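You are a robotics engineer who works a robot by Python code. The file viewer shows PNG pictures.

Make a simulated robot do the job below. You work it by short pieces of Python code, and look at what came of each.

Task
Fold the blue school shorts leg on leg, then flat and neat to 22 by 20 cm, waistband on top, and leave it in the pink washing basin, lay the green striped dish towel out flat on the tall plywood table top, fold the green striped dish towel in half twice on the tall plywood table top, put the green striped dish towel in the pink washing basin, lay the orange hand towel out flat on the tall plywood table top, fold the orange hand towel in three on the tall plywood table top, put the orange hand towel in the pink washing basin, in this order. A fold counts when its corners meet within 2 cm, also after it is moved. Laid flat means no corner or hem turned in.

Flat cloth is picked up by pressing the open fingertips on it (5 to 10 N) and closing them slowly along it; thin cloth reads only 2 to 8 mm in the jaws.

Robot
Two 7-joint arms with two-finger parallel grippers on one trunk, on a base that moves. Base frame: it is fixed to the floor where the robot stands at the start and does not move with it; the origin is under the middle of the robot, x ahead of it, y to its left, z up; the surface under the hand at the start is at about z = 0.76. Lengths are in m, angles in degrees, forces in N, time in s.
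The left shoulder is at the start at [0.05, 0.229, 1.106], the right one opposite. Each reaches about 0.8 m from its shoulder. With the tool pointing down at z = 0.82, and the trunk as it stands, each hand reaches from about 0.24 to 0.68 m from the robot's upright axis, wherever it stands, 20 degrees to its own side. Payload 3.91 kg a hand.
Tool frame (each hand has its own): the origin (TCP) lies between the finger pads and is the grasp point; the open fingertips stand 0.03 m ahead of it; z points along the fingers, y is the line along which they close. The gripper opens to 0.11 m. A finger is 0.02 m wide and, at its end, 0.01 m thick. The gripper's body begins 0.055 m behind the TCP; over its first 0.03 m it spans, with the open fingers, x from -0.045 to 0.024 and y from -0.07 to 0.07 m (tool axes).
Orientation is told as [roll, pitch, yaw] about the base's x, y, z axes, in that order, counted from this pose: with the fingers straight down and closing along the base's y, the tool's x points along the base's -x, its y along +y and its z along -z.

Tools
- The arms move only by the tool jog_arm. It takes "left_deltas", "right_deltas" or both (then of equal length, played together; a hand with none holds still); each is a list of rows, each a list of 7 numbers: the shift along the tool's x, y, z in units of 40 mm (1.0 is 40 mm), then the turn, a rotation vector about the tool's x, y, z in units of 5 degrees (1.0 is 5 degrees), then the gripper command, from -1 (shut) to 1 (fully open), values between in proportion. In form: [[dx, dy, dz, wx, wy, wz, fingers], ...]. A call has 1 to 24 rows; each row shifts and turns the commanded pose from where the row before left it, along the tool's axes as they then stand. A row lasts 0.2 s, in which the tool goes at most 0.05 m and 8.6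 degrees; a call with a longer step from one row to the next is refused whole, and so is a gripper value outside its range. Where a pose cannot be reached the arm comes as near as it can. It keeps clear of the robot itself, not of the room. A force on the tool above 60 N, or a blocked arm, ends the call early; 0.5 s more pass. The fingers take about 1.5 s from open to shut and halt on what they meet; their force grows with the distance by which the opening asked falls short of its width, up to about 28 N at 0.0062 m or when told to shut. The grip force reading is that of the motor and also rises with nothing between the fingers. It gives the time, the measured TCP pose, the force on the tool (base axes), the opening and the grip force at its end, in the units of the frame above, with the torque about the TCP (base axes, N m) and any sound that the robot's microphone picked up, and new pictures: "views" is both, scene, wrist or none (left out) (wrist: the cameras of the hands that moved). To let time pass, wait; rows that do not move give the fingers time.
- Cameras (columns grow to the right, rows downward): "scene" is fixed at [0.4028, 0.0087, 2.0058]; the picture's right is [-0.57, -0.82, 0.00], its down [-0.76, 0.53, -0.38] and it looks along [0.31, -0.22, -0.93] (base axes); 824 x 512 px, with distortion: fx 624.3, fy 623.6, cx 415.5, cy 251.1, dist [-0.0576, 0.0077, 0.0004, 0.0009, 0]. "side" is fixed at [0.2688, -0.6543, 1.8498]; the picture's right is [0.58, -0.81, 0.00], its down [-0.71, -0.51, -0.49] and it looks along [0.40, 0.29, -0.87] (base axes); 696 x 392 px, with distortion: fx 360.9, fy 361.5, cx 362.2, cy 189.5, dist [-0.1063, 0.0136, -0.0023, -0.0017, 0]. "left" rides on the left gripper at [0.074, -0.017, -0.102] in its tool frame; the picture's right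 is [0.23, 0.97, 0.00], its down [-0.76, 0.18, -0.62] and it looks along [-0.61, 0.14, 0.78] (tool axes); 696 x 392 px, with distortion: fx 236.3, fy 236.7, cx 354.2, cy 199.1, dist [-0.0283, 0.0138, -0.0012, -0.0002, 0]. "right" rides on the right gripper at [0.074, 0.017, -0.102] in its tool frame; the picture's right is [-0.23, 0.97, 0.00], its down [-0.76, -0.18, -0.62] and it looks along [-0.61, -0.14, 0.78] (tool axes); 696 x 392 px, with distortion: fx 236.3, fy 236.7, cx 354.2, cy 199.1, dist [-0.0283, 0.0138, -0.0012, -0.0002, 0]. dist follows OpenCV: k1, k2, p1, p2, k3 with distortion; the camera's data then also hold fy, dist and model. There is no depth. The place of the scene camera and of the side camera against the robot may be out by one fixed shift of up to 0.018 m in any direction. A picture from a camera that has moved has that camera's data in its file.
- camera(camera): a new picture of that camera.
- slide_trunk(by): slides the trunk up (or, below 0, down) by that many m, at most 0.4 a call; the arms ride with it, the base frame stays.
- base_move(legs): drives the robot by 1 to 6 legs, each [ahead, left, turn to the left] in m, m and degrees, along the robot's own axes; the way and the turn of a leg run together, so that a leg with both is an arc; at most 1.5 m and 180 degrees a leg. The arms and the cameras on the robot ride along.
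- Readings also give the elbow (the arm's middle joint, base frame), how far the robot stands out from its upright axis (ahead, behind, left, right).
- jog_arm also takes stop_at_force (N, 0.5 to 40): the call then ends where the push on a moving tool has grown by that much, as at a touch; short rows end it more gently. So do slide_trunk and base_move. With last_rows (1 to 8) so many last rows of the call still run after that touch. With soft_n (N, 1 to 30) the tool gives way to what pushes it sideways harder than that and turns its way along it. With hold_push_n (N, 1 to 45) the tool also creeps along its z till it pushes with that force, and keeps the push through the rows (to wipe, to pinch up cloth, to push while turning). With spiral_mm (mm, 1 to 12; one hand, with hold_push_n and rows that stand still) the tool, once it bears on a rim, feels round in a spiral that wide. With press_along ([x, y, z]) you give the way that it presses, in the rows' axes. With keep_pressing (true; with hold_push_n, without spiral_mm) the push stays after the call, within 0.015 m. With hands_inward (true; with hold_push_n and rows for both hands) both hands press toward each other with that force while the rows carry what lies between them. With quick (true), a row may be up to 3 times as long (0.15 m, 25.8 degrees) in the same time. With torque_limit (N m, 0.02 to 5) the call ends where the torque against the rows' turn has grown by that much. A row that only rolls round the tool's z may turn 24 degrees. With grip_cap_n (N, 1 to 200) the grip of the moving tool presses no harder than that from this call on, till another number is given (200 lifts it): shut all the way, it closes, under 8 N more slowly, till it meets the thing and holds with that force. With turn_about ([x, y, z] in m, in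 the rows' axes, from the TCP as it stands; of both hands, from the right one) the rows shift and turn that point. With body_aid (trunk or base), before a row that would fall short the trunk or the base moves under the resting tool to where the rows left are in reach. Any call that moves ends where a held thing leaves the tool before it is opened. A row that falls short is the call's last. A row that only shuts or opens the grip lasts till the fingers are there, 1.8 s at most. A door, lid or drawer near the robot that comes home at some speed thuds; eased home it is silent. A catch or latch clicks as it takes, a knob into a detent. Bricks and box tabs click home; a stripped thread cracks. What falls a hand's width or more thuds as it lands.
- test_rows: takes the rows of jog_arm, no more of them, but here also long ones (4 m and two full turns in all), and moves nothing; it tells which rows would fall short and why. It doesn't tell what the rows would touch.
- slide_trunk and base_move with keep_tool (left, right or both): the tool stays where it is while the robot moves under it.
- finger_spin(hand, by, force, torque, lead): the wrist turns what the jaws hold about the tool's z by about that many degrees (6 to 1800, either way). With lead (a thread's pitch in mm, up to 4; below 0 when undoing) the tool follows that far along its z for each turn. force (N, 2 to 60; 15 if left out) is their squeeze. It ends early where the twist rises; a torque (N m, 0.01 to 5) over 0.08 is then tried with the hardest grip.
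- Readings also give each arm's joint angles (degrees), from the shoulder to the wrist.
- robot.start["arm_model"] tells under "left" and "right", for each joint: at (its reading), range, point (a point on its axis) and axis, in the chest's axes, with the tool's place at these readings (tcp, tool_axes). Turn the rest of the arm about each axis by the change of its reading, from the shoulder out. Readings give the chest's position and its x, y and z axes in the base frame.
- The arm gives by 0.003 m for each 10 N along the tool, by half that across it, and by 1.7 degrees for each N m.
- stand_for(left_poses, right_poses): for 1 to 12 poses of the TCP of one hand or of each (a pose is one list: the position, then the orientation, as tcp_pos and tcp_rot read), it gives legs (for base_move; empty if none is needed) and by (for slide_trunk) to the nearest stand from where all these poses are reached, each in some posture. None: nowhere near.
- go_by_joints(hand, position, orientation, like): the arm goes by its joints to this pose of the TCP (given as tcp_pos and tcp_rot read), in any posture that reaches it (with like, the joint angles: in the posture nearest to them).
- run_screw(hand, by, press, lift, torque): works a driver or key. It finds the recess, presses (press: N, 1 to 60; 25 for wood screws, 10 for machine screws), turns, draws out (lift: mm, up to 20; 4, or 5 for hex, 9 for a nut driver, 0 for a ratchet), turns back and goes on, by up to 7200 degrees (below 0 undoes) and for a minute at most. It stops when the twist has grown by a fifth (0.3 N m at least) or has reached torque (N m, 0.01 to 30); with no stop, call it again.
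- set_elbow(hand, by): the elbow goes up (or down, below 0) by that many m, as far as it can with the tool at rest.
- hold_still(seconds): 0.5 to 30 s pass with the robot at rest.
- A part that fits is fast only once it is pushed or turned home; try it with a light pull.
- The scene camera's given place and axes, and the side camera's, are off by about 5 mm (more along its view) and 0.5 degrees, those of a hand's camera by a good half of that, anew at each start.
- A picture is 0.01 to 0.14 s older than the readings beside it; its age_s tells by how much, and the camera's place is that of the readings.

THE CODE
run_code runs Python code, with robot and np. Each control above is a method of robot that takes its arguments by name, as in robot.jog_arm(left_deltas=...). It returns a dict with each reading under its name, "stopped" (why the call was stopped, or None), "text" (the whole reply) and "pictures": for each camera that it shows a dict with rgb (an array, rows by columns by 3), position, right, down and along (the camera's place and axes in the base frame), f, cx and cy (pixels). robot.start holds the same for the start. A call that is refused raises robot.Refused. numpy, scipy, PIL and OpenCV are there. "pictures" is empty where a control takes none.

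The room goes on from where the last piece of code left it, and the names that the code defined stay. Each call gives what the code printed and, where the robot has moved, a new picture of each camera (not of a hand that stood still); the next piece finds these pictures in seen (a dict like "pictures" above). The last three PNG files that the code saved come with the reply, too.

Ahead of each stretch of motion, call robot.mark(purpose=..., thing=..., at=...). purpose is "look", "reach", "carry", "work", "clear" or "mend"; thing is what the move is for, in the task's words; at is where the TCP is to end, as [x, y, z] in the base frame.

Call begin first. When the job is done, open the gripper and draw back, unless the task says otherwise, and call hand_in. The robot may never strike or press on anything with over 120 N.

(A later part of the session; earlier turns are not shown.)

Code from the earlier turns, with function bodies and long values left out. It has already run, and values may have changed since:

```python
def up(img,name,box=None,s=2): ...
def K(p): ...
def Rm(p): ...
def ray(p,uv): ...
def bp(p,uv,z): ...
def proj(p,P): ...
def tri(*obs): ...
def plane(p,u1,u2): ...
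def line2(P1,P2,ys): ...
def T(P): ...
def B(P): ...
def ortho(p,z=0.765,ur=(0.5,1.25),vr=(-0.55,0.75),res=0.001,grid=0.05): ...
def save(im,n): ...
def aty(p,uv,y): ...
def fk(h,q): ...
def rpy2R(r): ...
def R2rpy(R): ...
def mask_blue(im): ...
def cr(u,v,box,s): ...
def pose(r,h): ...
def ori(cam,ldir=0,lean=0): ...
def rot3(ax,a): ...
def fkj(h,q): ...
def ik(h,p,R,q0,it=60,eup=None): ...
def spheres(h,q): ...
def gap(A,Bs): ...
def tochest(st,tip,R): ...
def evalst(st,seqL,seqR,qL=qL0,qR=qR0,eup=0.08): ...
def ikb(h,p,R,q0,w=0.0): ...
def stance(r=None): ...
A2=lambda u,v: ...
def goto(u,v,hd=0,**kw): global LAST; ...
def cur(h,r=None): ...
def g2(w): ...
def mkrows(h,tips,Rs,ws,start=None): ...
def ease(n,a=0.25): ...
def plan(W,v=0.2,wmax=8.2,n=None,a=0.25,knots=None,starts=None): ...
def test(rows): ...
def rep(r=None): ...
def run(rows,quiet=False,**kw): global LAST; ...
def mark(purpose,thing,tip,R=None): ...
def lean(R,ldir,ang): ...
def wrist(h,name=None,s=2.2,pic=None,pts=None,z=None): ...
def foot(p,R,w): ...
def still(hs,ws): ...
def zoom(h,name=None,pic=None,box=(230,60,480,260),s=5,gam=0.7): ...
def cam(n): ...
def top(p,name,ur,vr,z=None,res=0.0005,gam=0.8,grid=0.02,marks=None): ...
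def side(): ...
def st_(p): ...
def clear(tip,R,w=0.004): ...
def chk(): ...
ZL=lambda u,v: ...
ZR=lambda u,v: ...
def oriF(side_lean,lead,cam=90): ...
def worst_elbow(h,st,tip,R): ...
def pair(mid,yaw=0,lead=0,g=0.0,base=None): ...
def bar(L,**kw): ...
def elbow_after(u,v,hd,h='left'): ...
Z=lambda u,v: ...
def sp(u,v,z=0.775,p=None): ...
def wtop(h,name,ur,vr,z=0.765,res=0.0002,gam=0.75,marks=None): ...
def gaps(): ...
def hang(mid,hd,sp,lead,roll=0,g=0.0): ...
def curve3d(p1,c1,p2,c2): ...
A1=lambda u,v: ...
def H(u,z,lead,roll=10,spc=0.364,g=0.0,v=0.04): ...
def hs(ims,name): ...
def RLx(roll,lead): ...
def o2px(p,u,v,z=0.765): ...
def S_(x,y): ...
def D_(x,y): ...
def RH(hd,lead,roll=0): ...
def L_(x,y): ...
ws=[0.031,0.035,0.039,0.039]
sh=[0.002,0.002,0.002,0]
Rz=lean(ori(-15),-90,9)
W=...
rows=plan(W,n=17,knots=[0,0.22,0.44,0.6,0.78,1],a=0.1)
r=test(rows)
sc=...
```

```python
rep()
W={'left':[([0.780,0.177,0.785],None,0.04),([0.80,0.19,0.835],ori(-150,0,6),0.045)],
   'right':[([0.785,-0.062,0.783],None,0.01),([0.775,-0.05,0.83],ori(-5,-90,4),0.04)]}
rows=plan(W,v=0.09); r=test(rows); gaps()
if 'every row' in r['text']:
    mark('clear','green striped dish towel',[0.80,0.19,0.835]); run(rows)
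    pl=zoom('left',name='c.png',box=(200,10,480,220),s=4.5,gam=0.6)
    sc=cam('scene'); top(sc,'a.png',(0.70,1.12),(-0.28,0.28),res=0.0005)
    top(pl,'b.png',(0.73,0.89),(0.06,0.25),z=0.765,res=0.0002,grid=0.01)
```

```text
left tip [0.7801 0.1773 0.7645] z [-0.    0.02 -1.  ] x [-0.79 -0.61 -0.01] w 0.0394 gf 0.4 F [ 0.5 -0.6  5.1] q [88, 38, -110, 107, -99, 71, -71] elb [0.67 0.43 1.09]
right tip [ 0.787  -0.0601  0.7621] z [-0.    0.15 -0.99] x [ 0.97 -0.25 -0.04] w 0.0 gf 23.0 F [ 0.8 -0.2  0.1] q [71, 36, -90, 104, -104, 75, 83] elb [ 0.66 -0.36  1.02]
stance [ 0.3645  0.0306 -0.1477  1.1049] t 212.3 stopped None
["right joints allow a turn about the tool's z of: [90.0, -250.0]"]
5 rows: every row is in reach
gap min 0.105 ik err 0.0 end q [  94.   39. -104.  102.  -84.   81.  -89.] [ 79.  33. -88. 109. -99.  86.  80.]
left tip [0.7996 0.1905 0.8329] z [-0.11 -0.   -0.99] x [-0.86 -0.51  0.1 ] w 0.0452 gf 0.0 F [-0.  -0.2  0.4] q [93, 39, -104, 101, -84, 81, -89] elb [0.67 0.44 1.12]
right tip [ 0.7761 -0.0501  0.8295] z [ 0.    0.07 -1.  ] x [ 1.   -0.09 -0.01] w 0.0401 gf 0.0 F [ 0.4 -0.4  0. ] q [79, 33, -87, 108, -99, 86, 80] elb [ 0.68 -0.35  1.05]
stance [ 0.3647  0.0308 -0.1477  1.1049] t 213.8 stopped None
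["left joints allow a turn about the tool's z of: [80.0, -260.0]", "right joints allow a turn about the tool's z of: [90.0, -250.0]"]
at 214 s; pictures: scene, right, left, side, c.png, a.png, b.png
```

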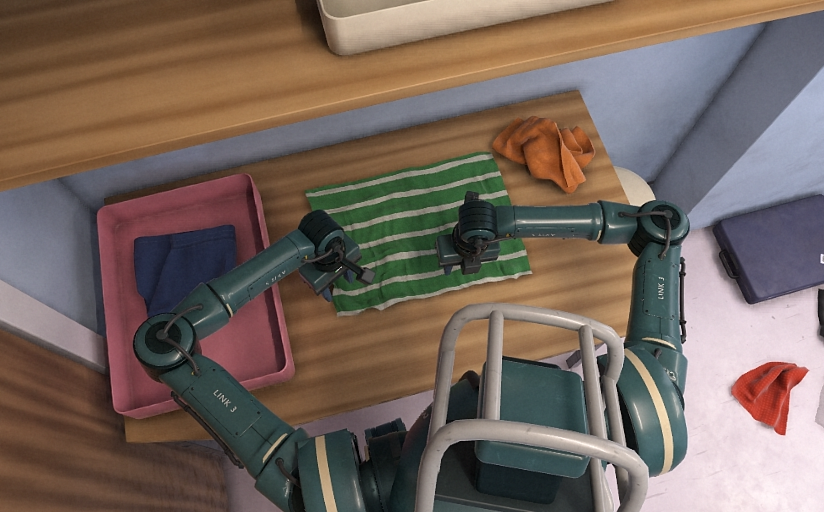

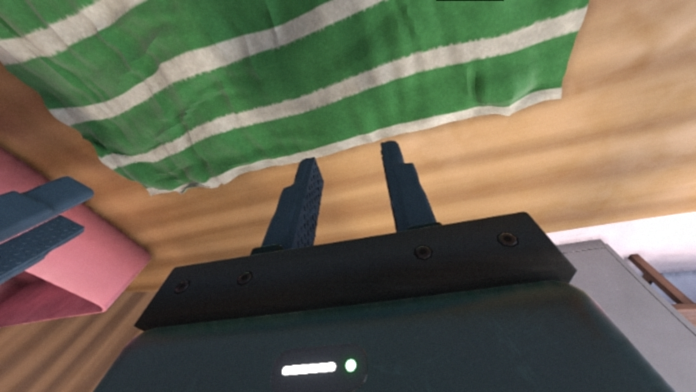

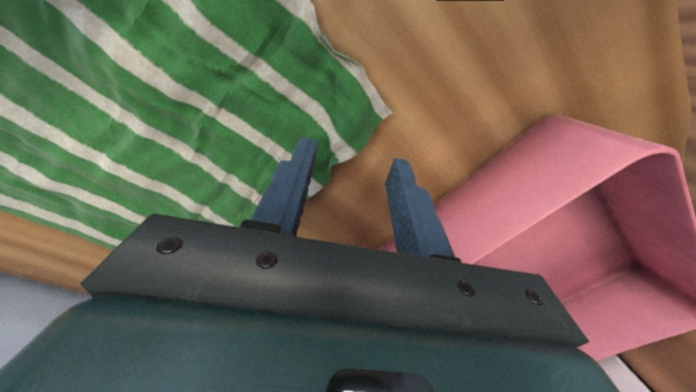

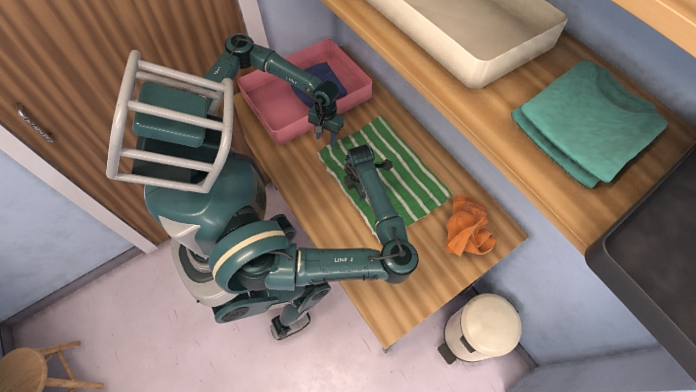

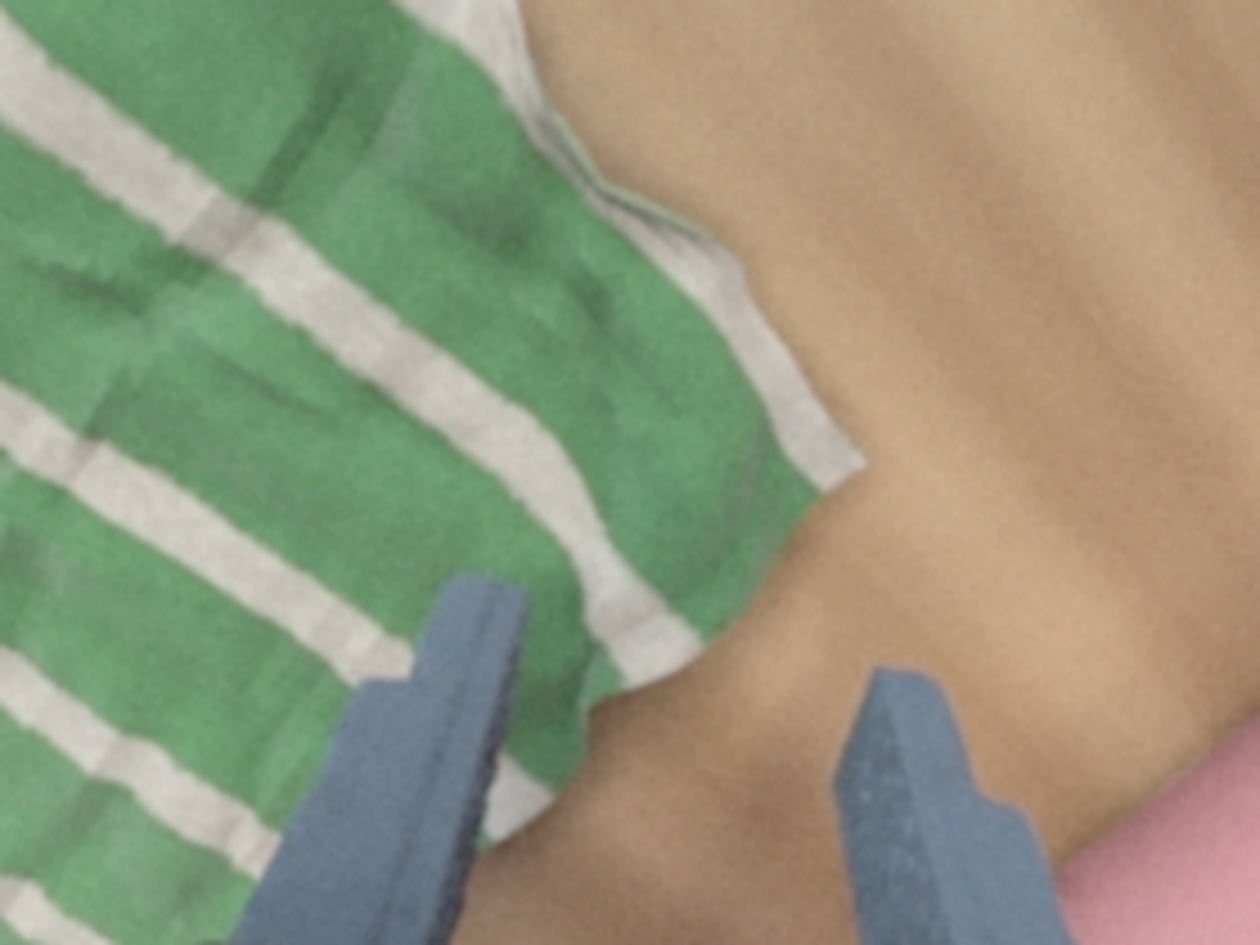

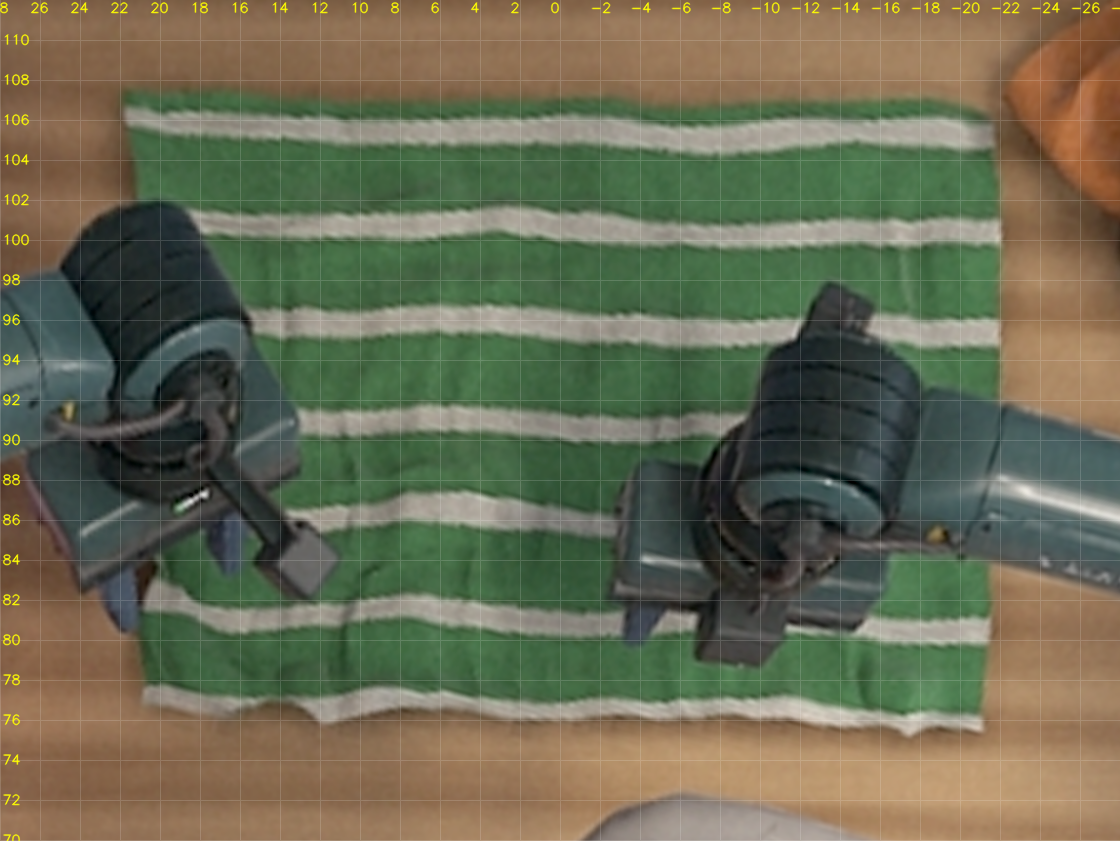

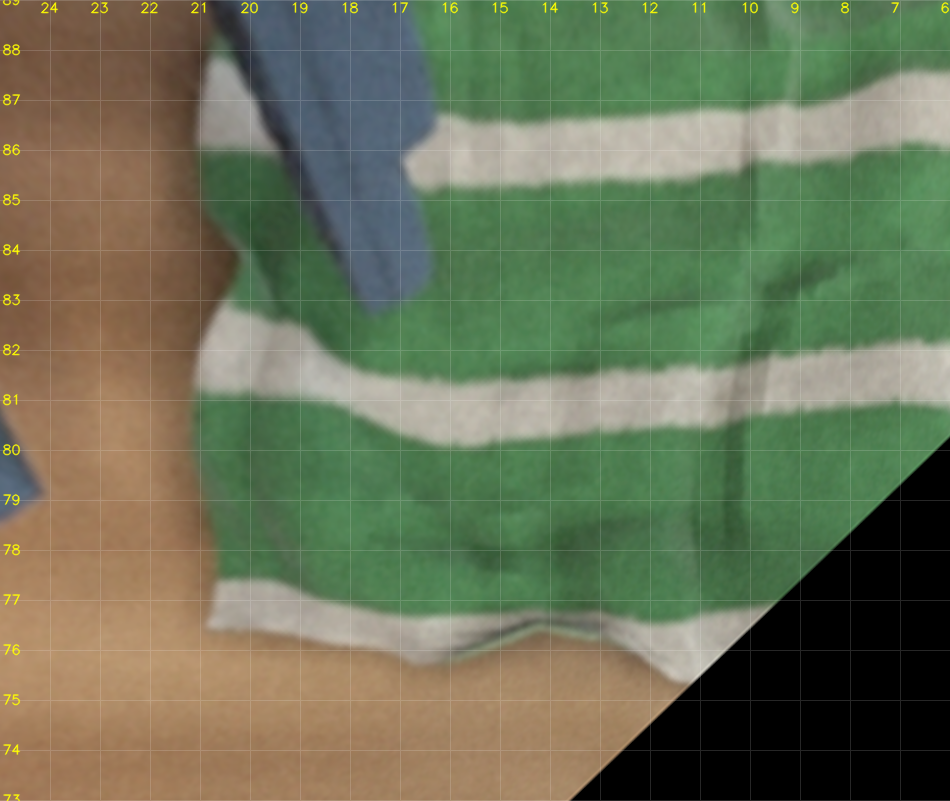

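```python
SG=cam('scene')
mark('reach','green striped dish towel',[1.04,0.0,0.80])
goto(0.395,0.01,-14); rep()
RLf=ori(180); RRn=ori(0)
W={'left':[([1.04,0.0,0.795],RLf,0.045)],'right':[([0.786,-0.001,0.795],RRn,0.045)]}
rows=plan(W,v=0.2); r=test(rows); gaps(); chk()
```

```text
base [ 0.033 -0.017] -13.9 -> [  0.394    0.0102 -13.887    1.1049] None
left tip [0.854  0.0619 0.8329] z [-0.11  0.02 -0.99] x [-0.95 -0.29  0.1 ] w 0.0452 gf 0.0 F [-0.1  0.2  0.4] q [93, 39, -104, 101, -84, 81, -89] elb [0.79 0.34 1.12]
right tip [ 0.774  -0.1659  0.8296] z [ 0.02  0.07 -1.  ] x [ 0.95 -0.32 -0.01] w 0.0401 gf 0.1 F [ 0.2 -0.5  0.2] q [79, 33, -87, 108, -99, 86, 80] elb [ 0.61 -0.44  1.05]
stance [  0.394    0.0102 -13.887    1.1049] t 215.1 stopped None
6 rows: every row is in reach
gap min 0.03 ik err 0.0 end q [  85.    9. -101.   36.  -83.   79. -139.] [  77.    1.  -93.   88. -102.   87.   74.]
left body over table 0.12 to basin 0.191 top 1.092
right body over table 0.12 to basin 0.246 top 1.089
at 215 s; pictures: scene, right, left, side
```

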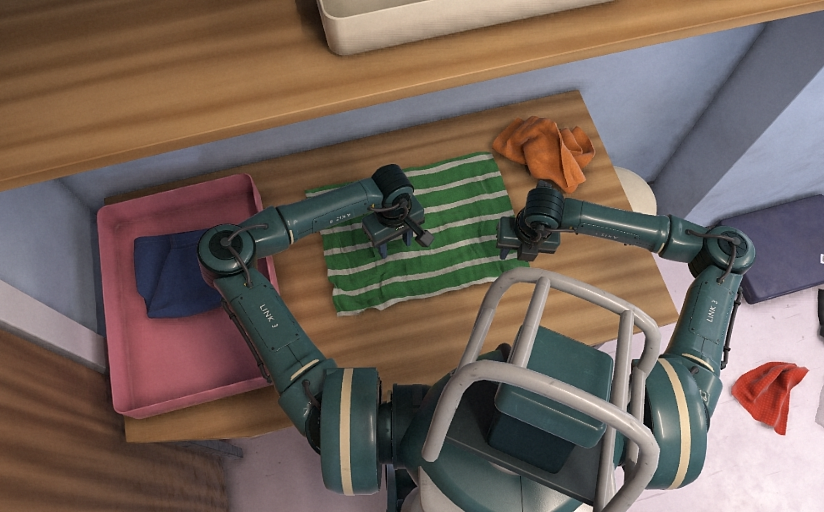

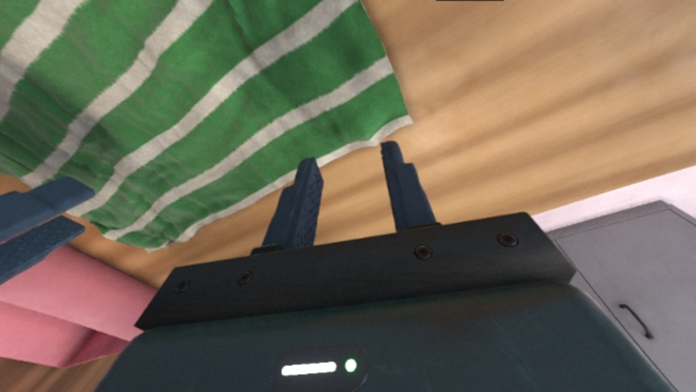

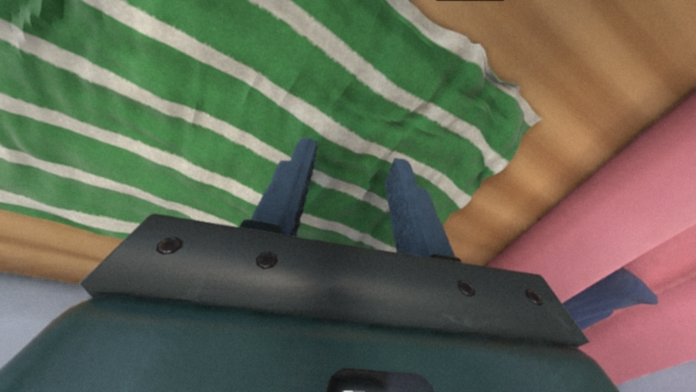

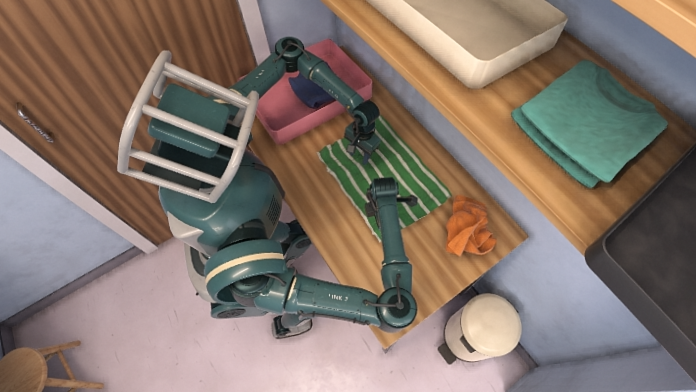

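```python
W={'left':[([1.04,0.0,0.785],RLf,0.033)],'right':[([0.786,0.001,0.785],RRn,0.033)]}
rows=plan(W,v=0.17); r=test(rows); gaps()
if 'every row' in r['text']:
    mark('reach','green striped dish towel',[1.04,0.0,0.764],RLf); run(rows)
    pl=cam('left'); pr=cam('right'); sc=cam('scene')
    tl,Rl=cur('left'); tr_,Rr_=cur('right')
    a=top(pl,None,(0.97,1.10),(-0.25,0.25),z=0.765,res=0.0004,grid=0.01,marks=foot(np.r_[tl[:2],0.764],Rl,0.033))
    b=top(pr,None,(0.73,0.86),(-0.25,0.25),z=0.759,res=0.0004,grid=0.01,marks=foot(np.r_[tr_[:2],0.764],Rr_,0.033))
    w=min(a.shape[1],b.shape[1]); save(np.vstack([a[:,:w],b[:,:w]]),'a.png')
```

```text
7 rows: every row is in reach
gap min 0.027 ik err 0.0 end q [  84.    9. -101.   35.  -84.   78. -140.] [  76.    1.  -93.   87. -103.   86.   74.]
left tip [ 1.0401 -0.0002  0.785 ] z [-0. -0. -1.] x [-1.  0.  0.] w 0.0326 gf 0.0 F [-0.   0.3  0.6] q [83, 9, -100, 35, -85, 78, -140] elb [0.8  0.17 1.06]
right tip [0.7859 0.0008 0.7849] z [ 0. -0. -1.] x [ 1. -0.  0.] w 0.0326 gf 0.1 F [ 0.2 -0.  -0.6] q [76, 1, -93, 88, -104, 86, 74] elb [ 0.68 -0.28  1.03]
stance [  0.3942   0.0099 -13.8997   1.1049] t 217.1 stopped None
["left joints allow a turn about the tool's z of: [30.0, -310.0]", "right joints allow a turn about the tool's z of: [100.0, -240.0]"]
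at 217 s; pictures: scene, right, left, side, a.png
```

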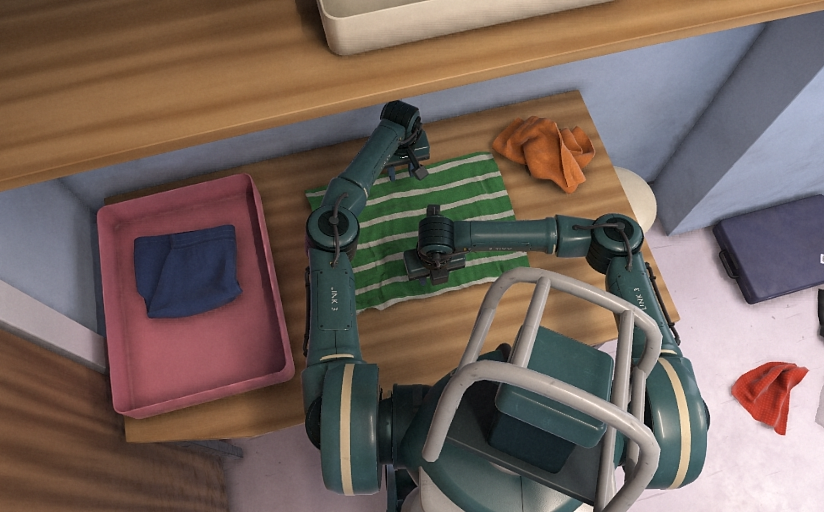

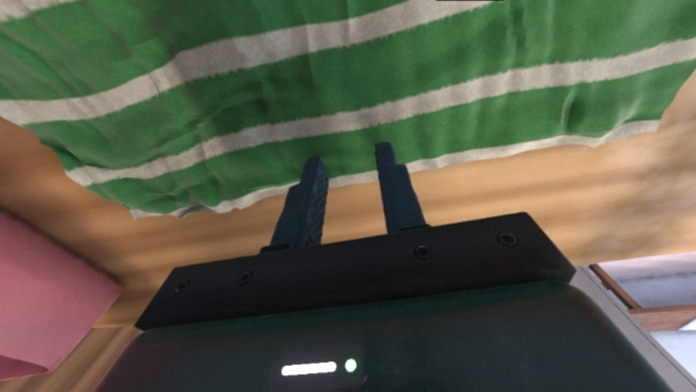

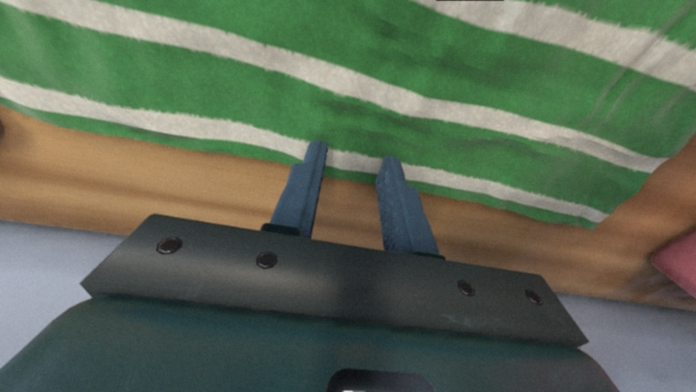

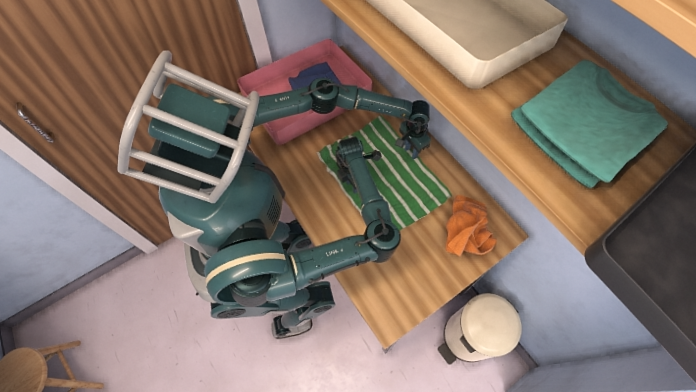

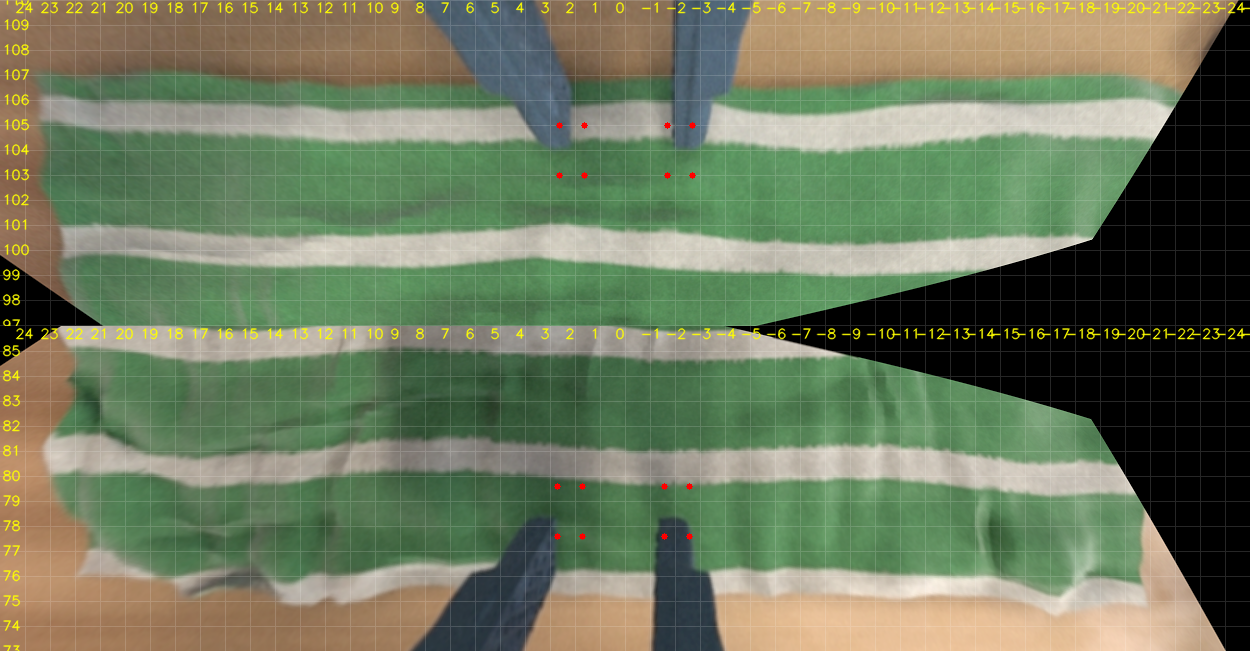

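```python
sd=side()
a=top(sc,None,(0.99,1.09),(-0.06,0.06),z=0.783,res=0.0002,grid=0.01,marks=foot(tl,Rl,0.033)); b=top(sc,None,(0.74,0.84),(-0.06,0.06),z=0.785,res=0.0002,grid=0.01,marks=foot(tr_,Rr_,0.033))
hs([a,b],'a.png')
a=top(SG,None,(1.0,1.10),(0.16,0.26),z=0.763,res=0.00025,grid=0.01); b=top(SG,None,(1.0,1.10),(-0.26,-0.16),z=0.763,res=0.00025,grid=0.01)
c=top(SG,None,(0.73,0.83),(0.16,0.26),z=0.763,res=0.00025,grid=0.01); d=top(SG,None,(0.73,0.83),(-0.26,-0.16),z=0.763,res=0.00025,grid=0.01)
save(np.vstack([np.hstack([a[:400,:400],b[:400,:400]]),np.hstack([c[:400,:400],d[:400,:400]])]),'b.png')
```

```text
at 217 s; pictures: a.png, b.png
```

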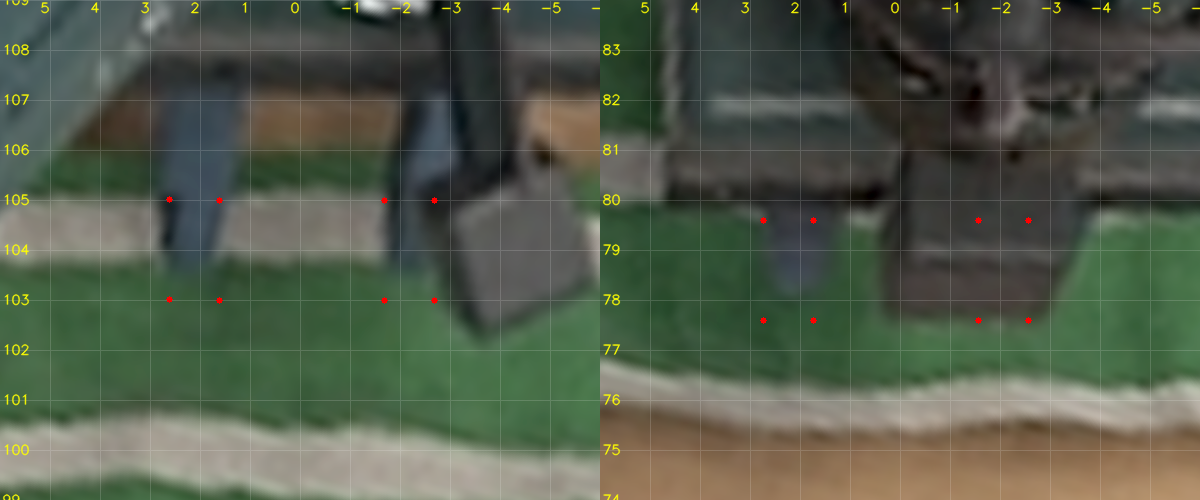

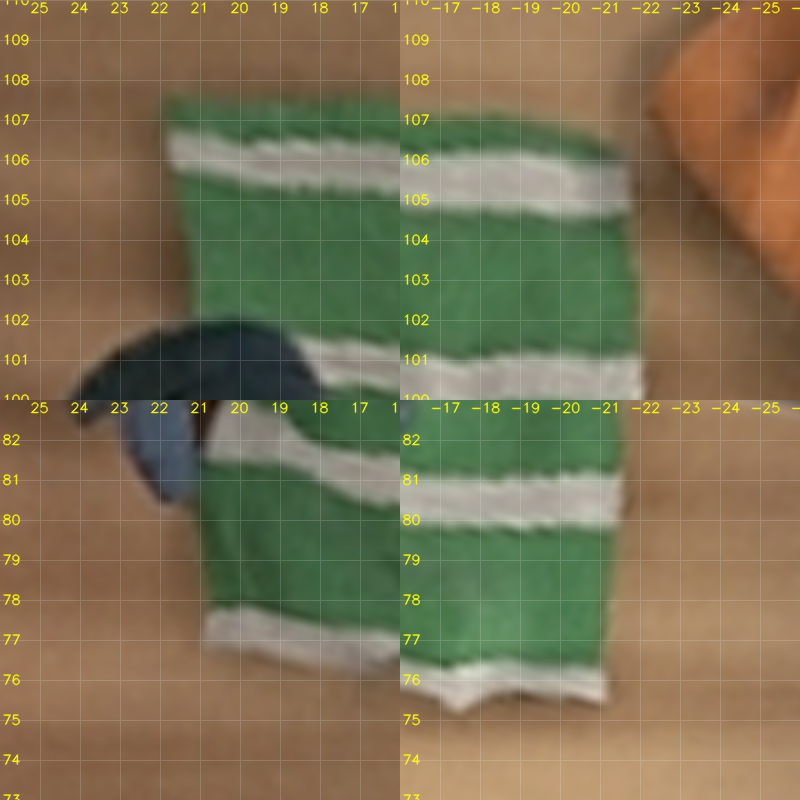

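```python
W={'left':[([1.04,0.001,0.766],RLf,0.033)],'right':[([0.785,0.0015,0.762],RRn,0.033)]}
rows=plan(W,n=3); r=test(rows)
if 'every row' in r['text']:
    run(rows,quiet=True)
    run(still(['left','right'],[0.033]*6),hold_push_n=7)
    a=zoom('right',name='b.png',box=(250,80,450,230),s=4,gam=0.7); a=zoom('left',name='c.png',box=(250,80,450,230),s=4,gam=0.7)
```

```text
3 rows: every row is in reach
left tip [1.0409 0.001  0.7646] z [ 0.  0. -1.] x [-1.  0. -0.] w 0.0326 gf 0.1 F [-1.4  0.9  6. ] q [81, 7, -100, 31, -85, 76, -142] elb [0.8  0.16 1.05]
right tip [0.785  0.0017 0.7566] z [-0.  0. -1.] x [ 1. -0. -0.] w 0.0326 gf 0.1 F [ 0.1 -1.4  8.9] q [74, 0, -95, 85, -106, 84, 73] elb [ 0.68 -0.28  1.02]
stance [  0.3933   0.0101 -13.8997   1.105 ] t 219.6 stopped None
["left joints allow a turn about the tool's z of: [30.0, -310.0]", "right joints allow a turn about the tool's z of: [120.0, -240.0]"]
at 220 s; pictures: scene, right, left, side, b.png, c.png
```

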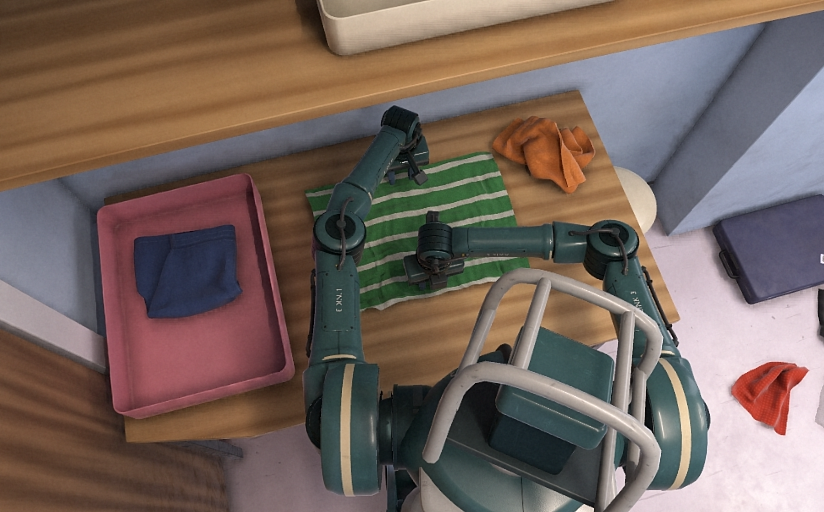

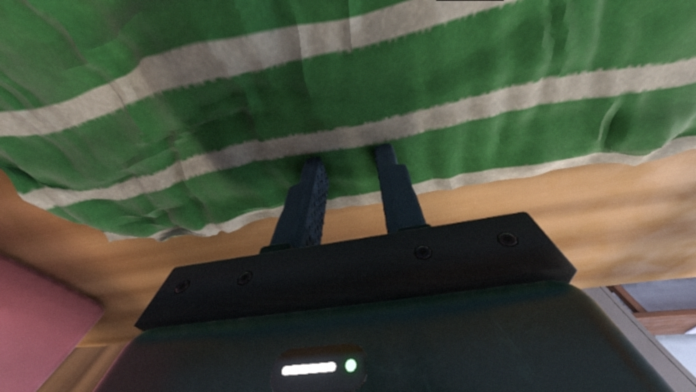

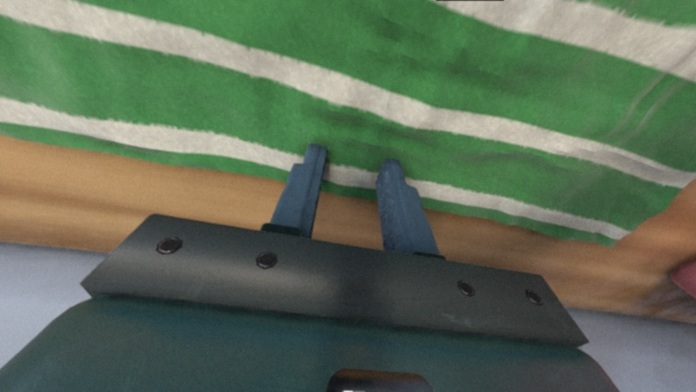

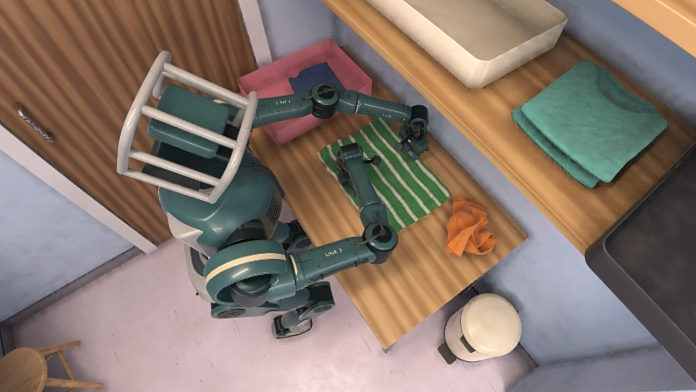

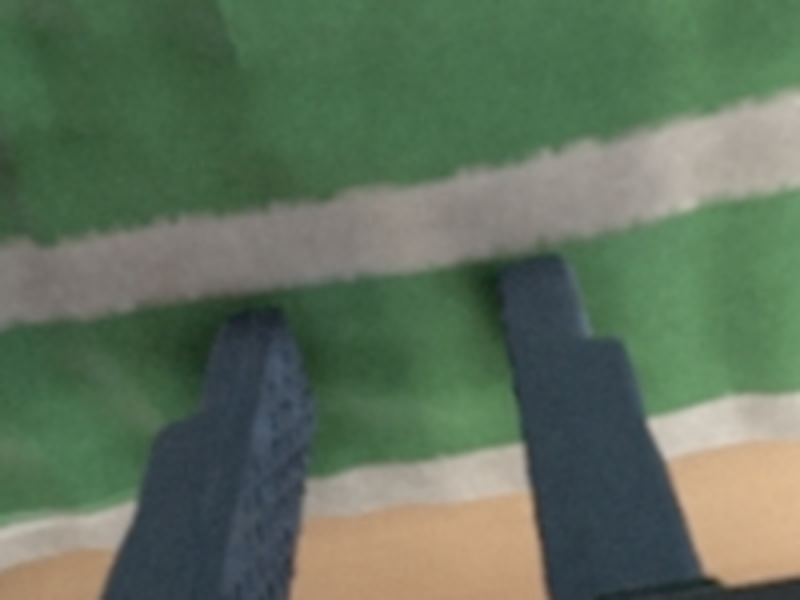

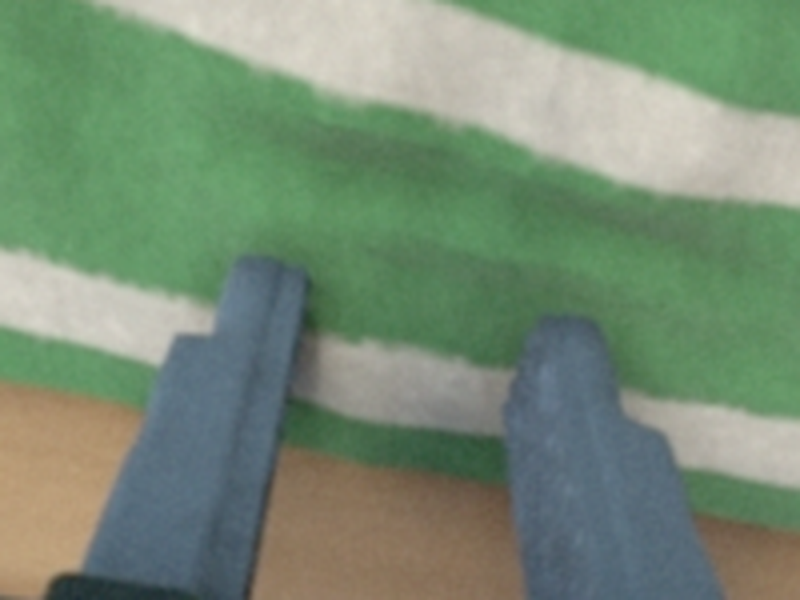

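```python
run(still(['left','right'],[0.033,0.028,0.023,0.018,0.013,0.008,0.003,0.0,0.0]),hold_push_n=7)
a=zoom('right',name='b.png',box=(250,80,450,230),s=4,gam=0.7); a=zoom('left',name='c.png',box=(250,80,450,230),s=4,gam=0.7)
sc=cam('scene'); sd=side(); hs([top(sc,None,(0.70,1.12),(-0.28,0.28),res=0.0008),top(sd,None,(0.70,1.12),(-0.28,0.28),res=0.0008)],'a.png')
```

```text
left tip [1.0406 0.0005 0.7645] z [ 0.01 -0.   -1.  ] x [-1.    0.   -0.01] w 0.0024 gf 28.3 F [-0.9 -0.4  7.5] q [81, 8, -100, 32, -85, 76, -142] elb [0.8  0.17 1.05]
right tip [0.7852 0.0021 0.7568] z [ 0.  0. -1.] x [1. 0. 0.] w 0.0024 gf 28.3 F [0.8 0.5 7.4] q [74, 0, -95, 85, -106, 84, 73] elb [ 0.68 -0.28  1.02]
stance [  0.3932   0.01   -13.8997   1.105 ] t 222.9 stopped None
["left joints allow a turn about the tool's z of: [30.0, -310.0]", "right joints allow a turn about the tool's z of: [120.0, -240.0]"]
at 223 s; pictures: scene, right, left, side, b.png, c.png, a.png
```

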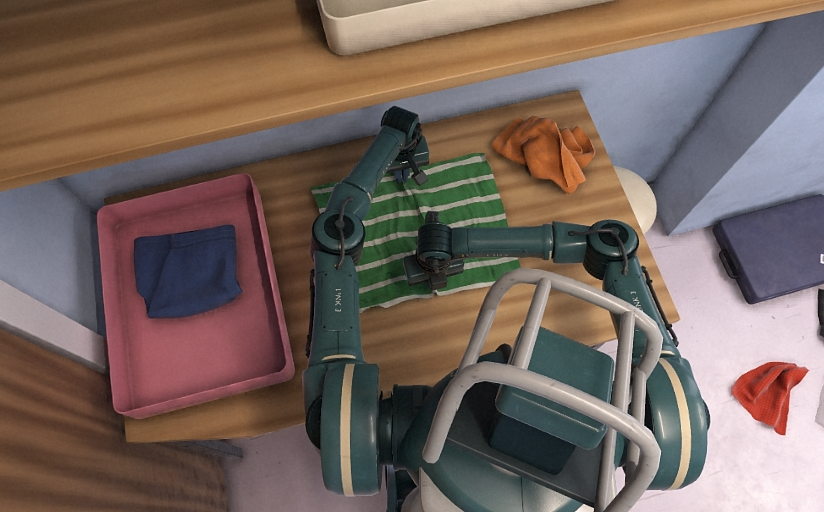

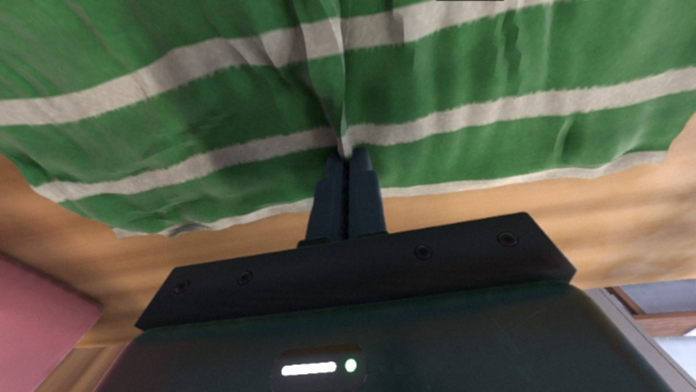

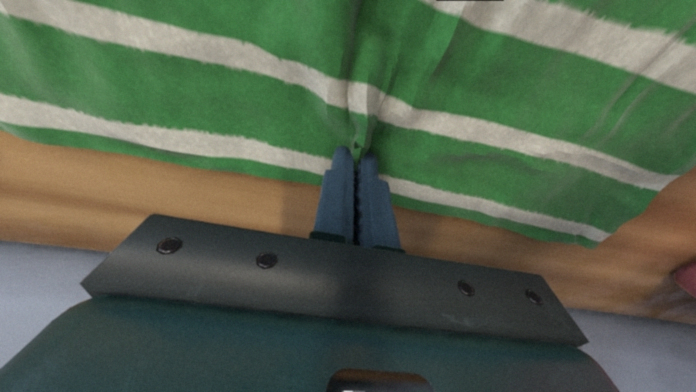

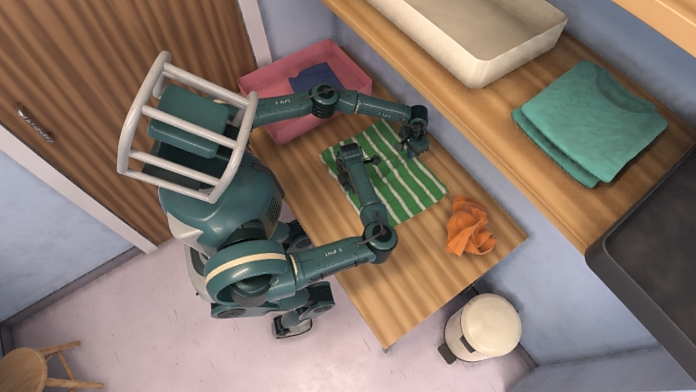

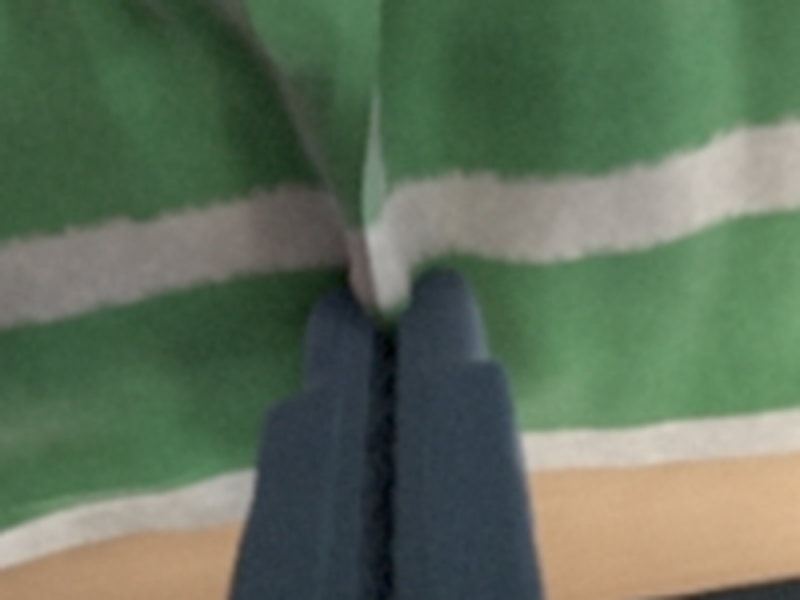

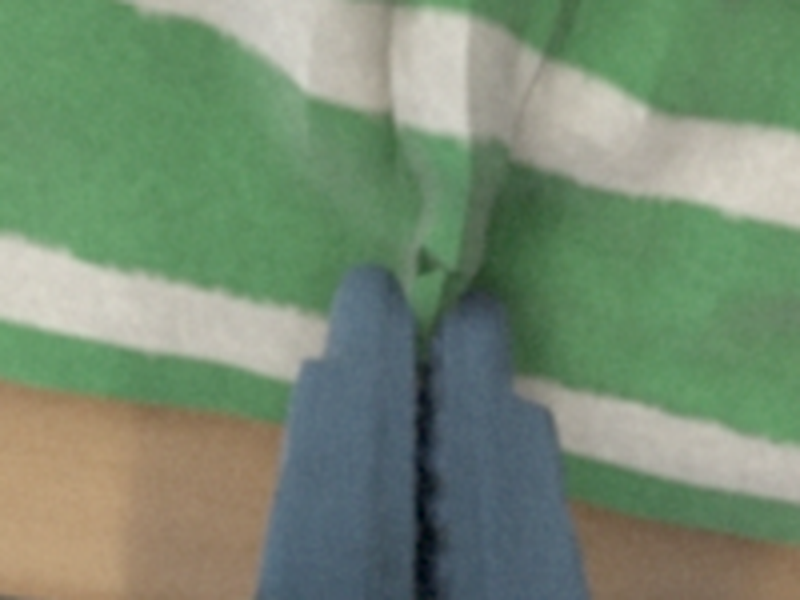

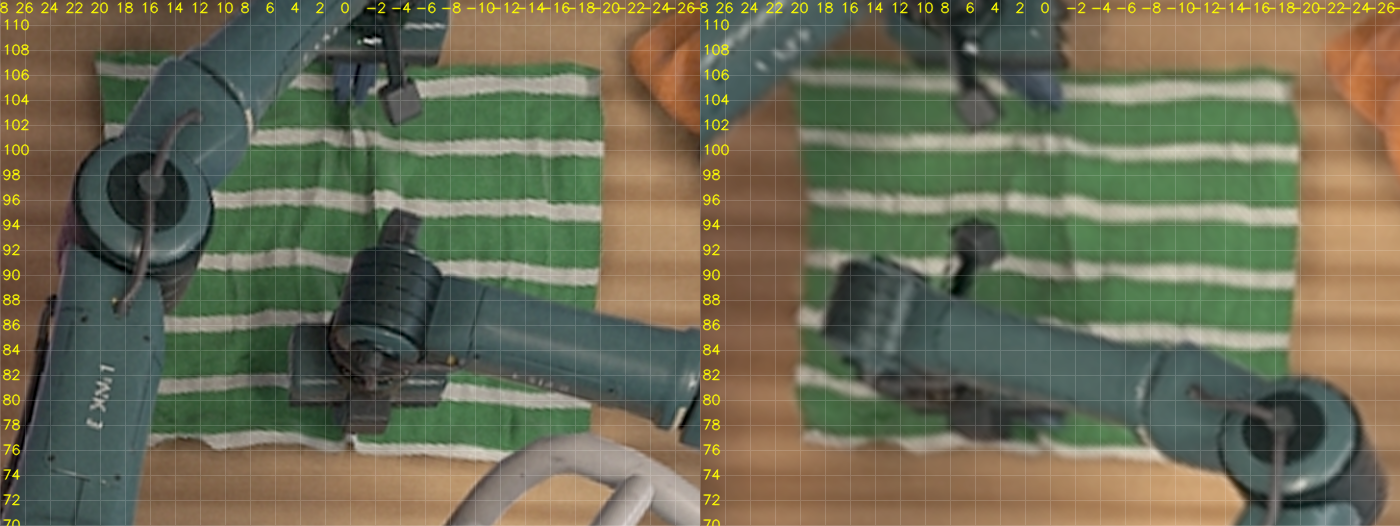

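```python
pr=cam('right'); pl=cam('left')
a=top(pl,None,(0.99,1.10),(-0.25,0.25),z=0.767,res=0.0004,grid=0.01)
b=top(pr,None,(0.73,0.84),(-0.25,0.25),z=0.760,res=0.0004,grid=0.01)
c=top(sc,None,(0.73,0.84),(-0.25,0.25),z=0.763,res=0.0004,grid=0.01)
d=top(sd,None,(0.73,0.84),(-0.25,0.25),z=0.763,res=0.0004,grid=0.01)
w=min(x.shape[1] for x in(a,b,c,d)); save(np.vstack([x[:,:w] for x in(a,b,c,d)]),'a.png')
```

```text
at 223 s; pictures: a.png
```

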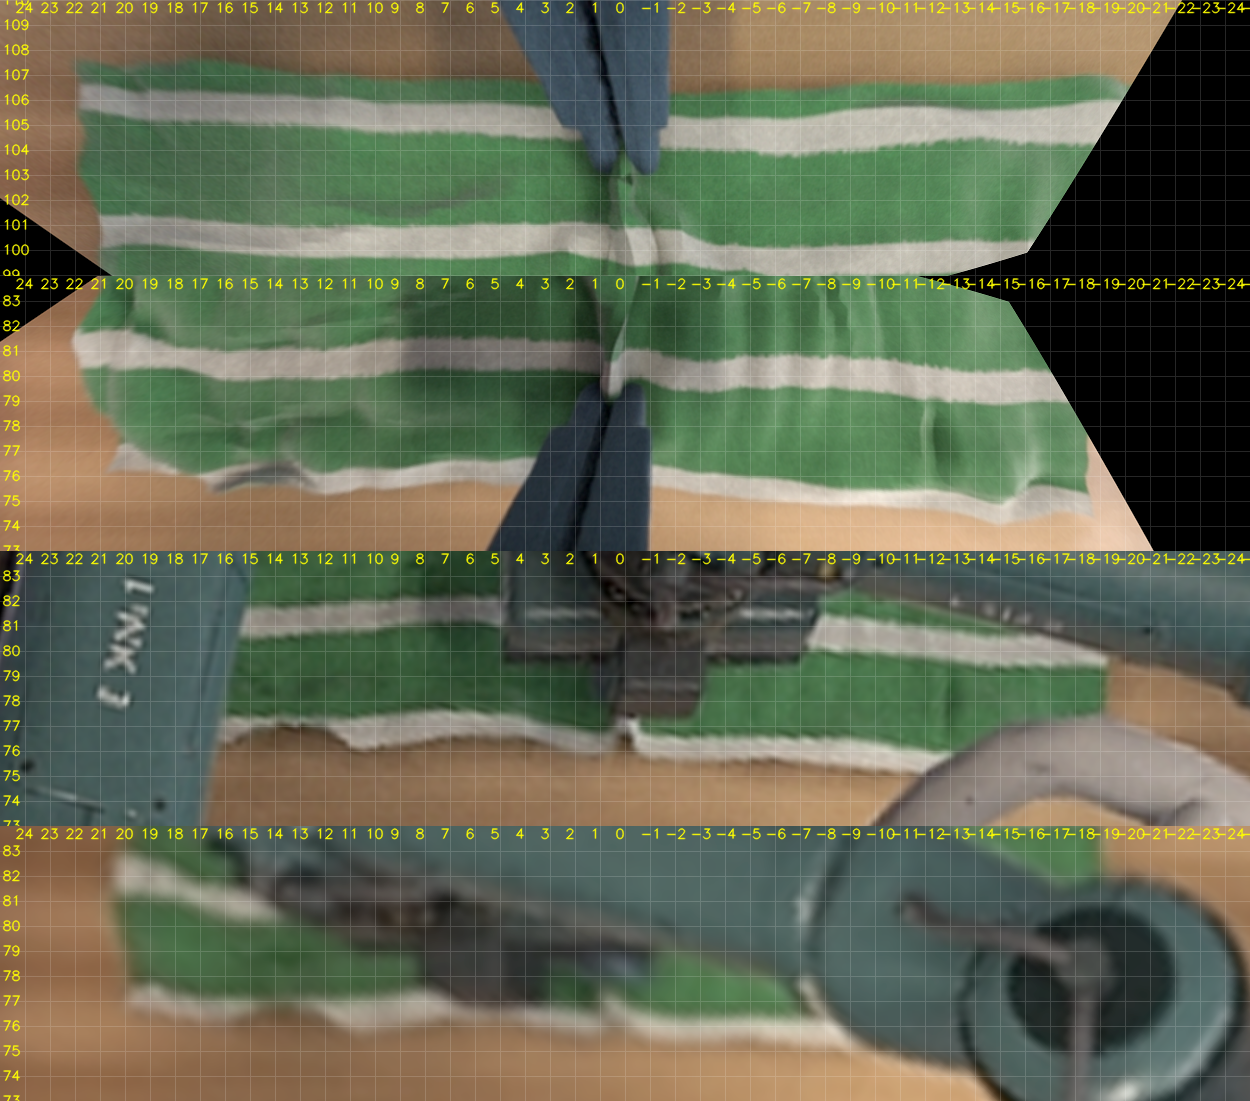

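```python
def HB(u,v,z,hd,sp_,lead=0,roll=0,g=0.0,dz=0.006):
    L,R=hang([u,v,z],hd,sp_,lead,roll,g)
    return (L[0]+[0,0,dz/2],L[1],L[2]),(R[0]-[0,0,dz/2],R[1],R[2])
def two(wp): return {'left':[w[0] for w in wp],'right':[w[1] for w in wp]}
wp=[HB(0.913,0.001,0.83,-90,0.2545),HB(0.913,0.003,0.93,-88,0.254),HB(0.925,0.01,0.99,-72,0.253,3),HB(0.97,0.02,1.005,-48,0.2525,12),HB(1.02,0.027,1.005,-24,0.2525,22,2),HB(1.05,0.03,1.0,0,0.2525,30,3)]
rows=plan(two(wp),v=0.16); r=test(rows); gaps(); chk()
```

```text
21 rows: every row is in reach
gap min 0.04 ik err 0.0 end q [ 107.   52.  -98.   91. -102.   75.  -35.] [  97.   -2.  -84.   49. -104.   73.  -52.]
left body over table 0.097 to basin 0.21 top 1.271
right body over table 0.09 to basin 0.241 top 1.265
at 223 s; pictures: scene, side
```

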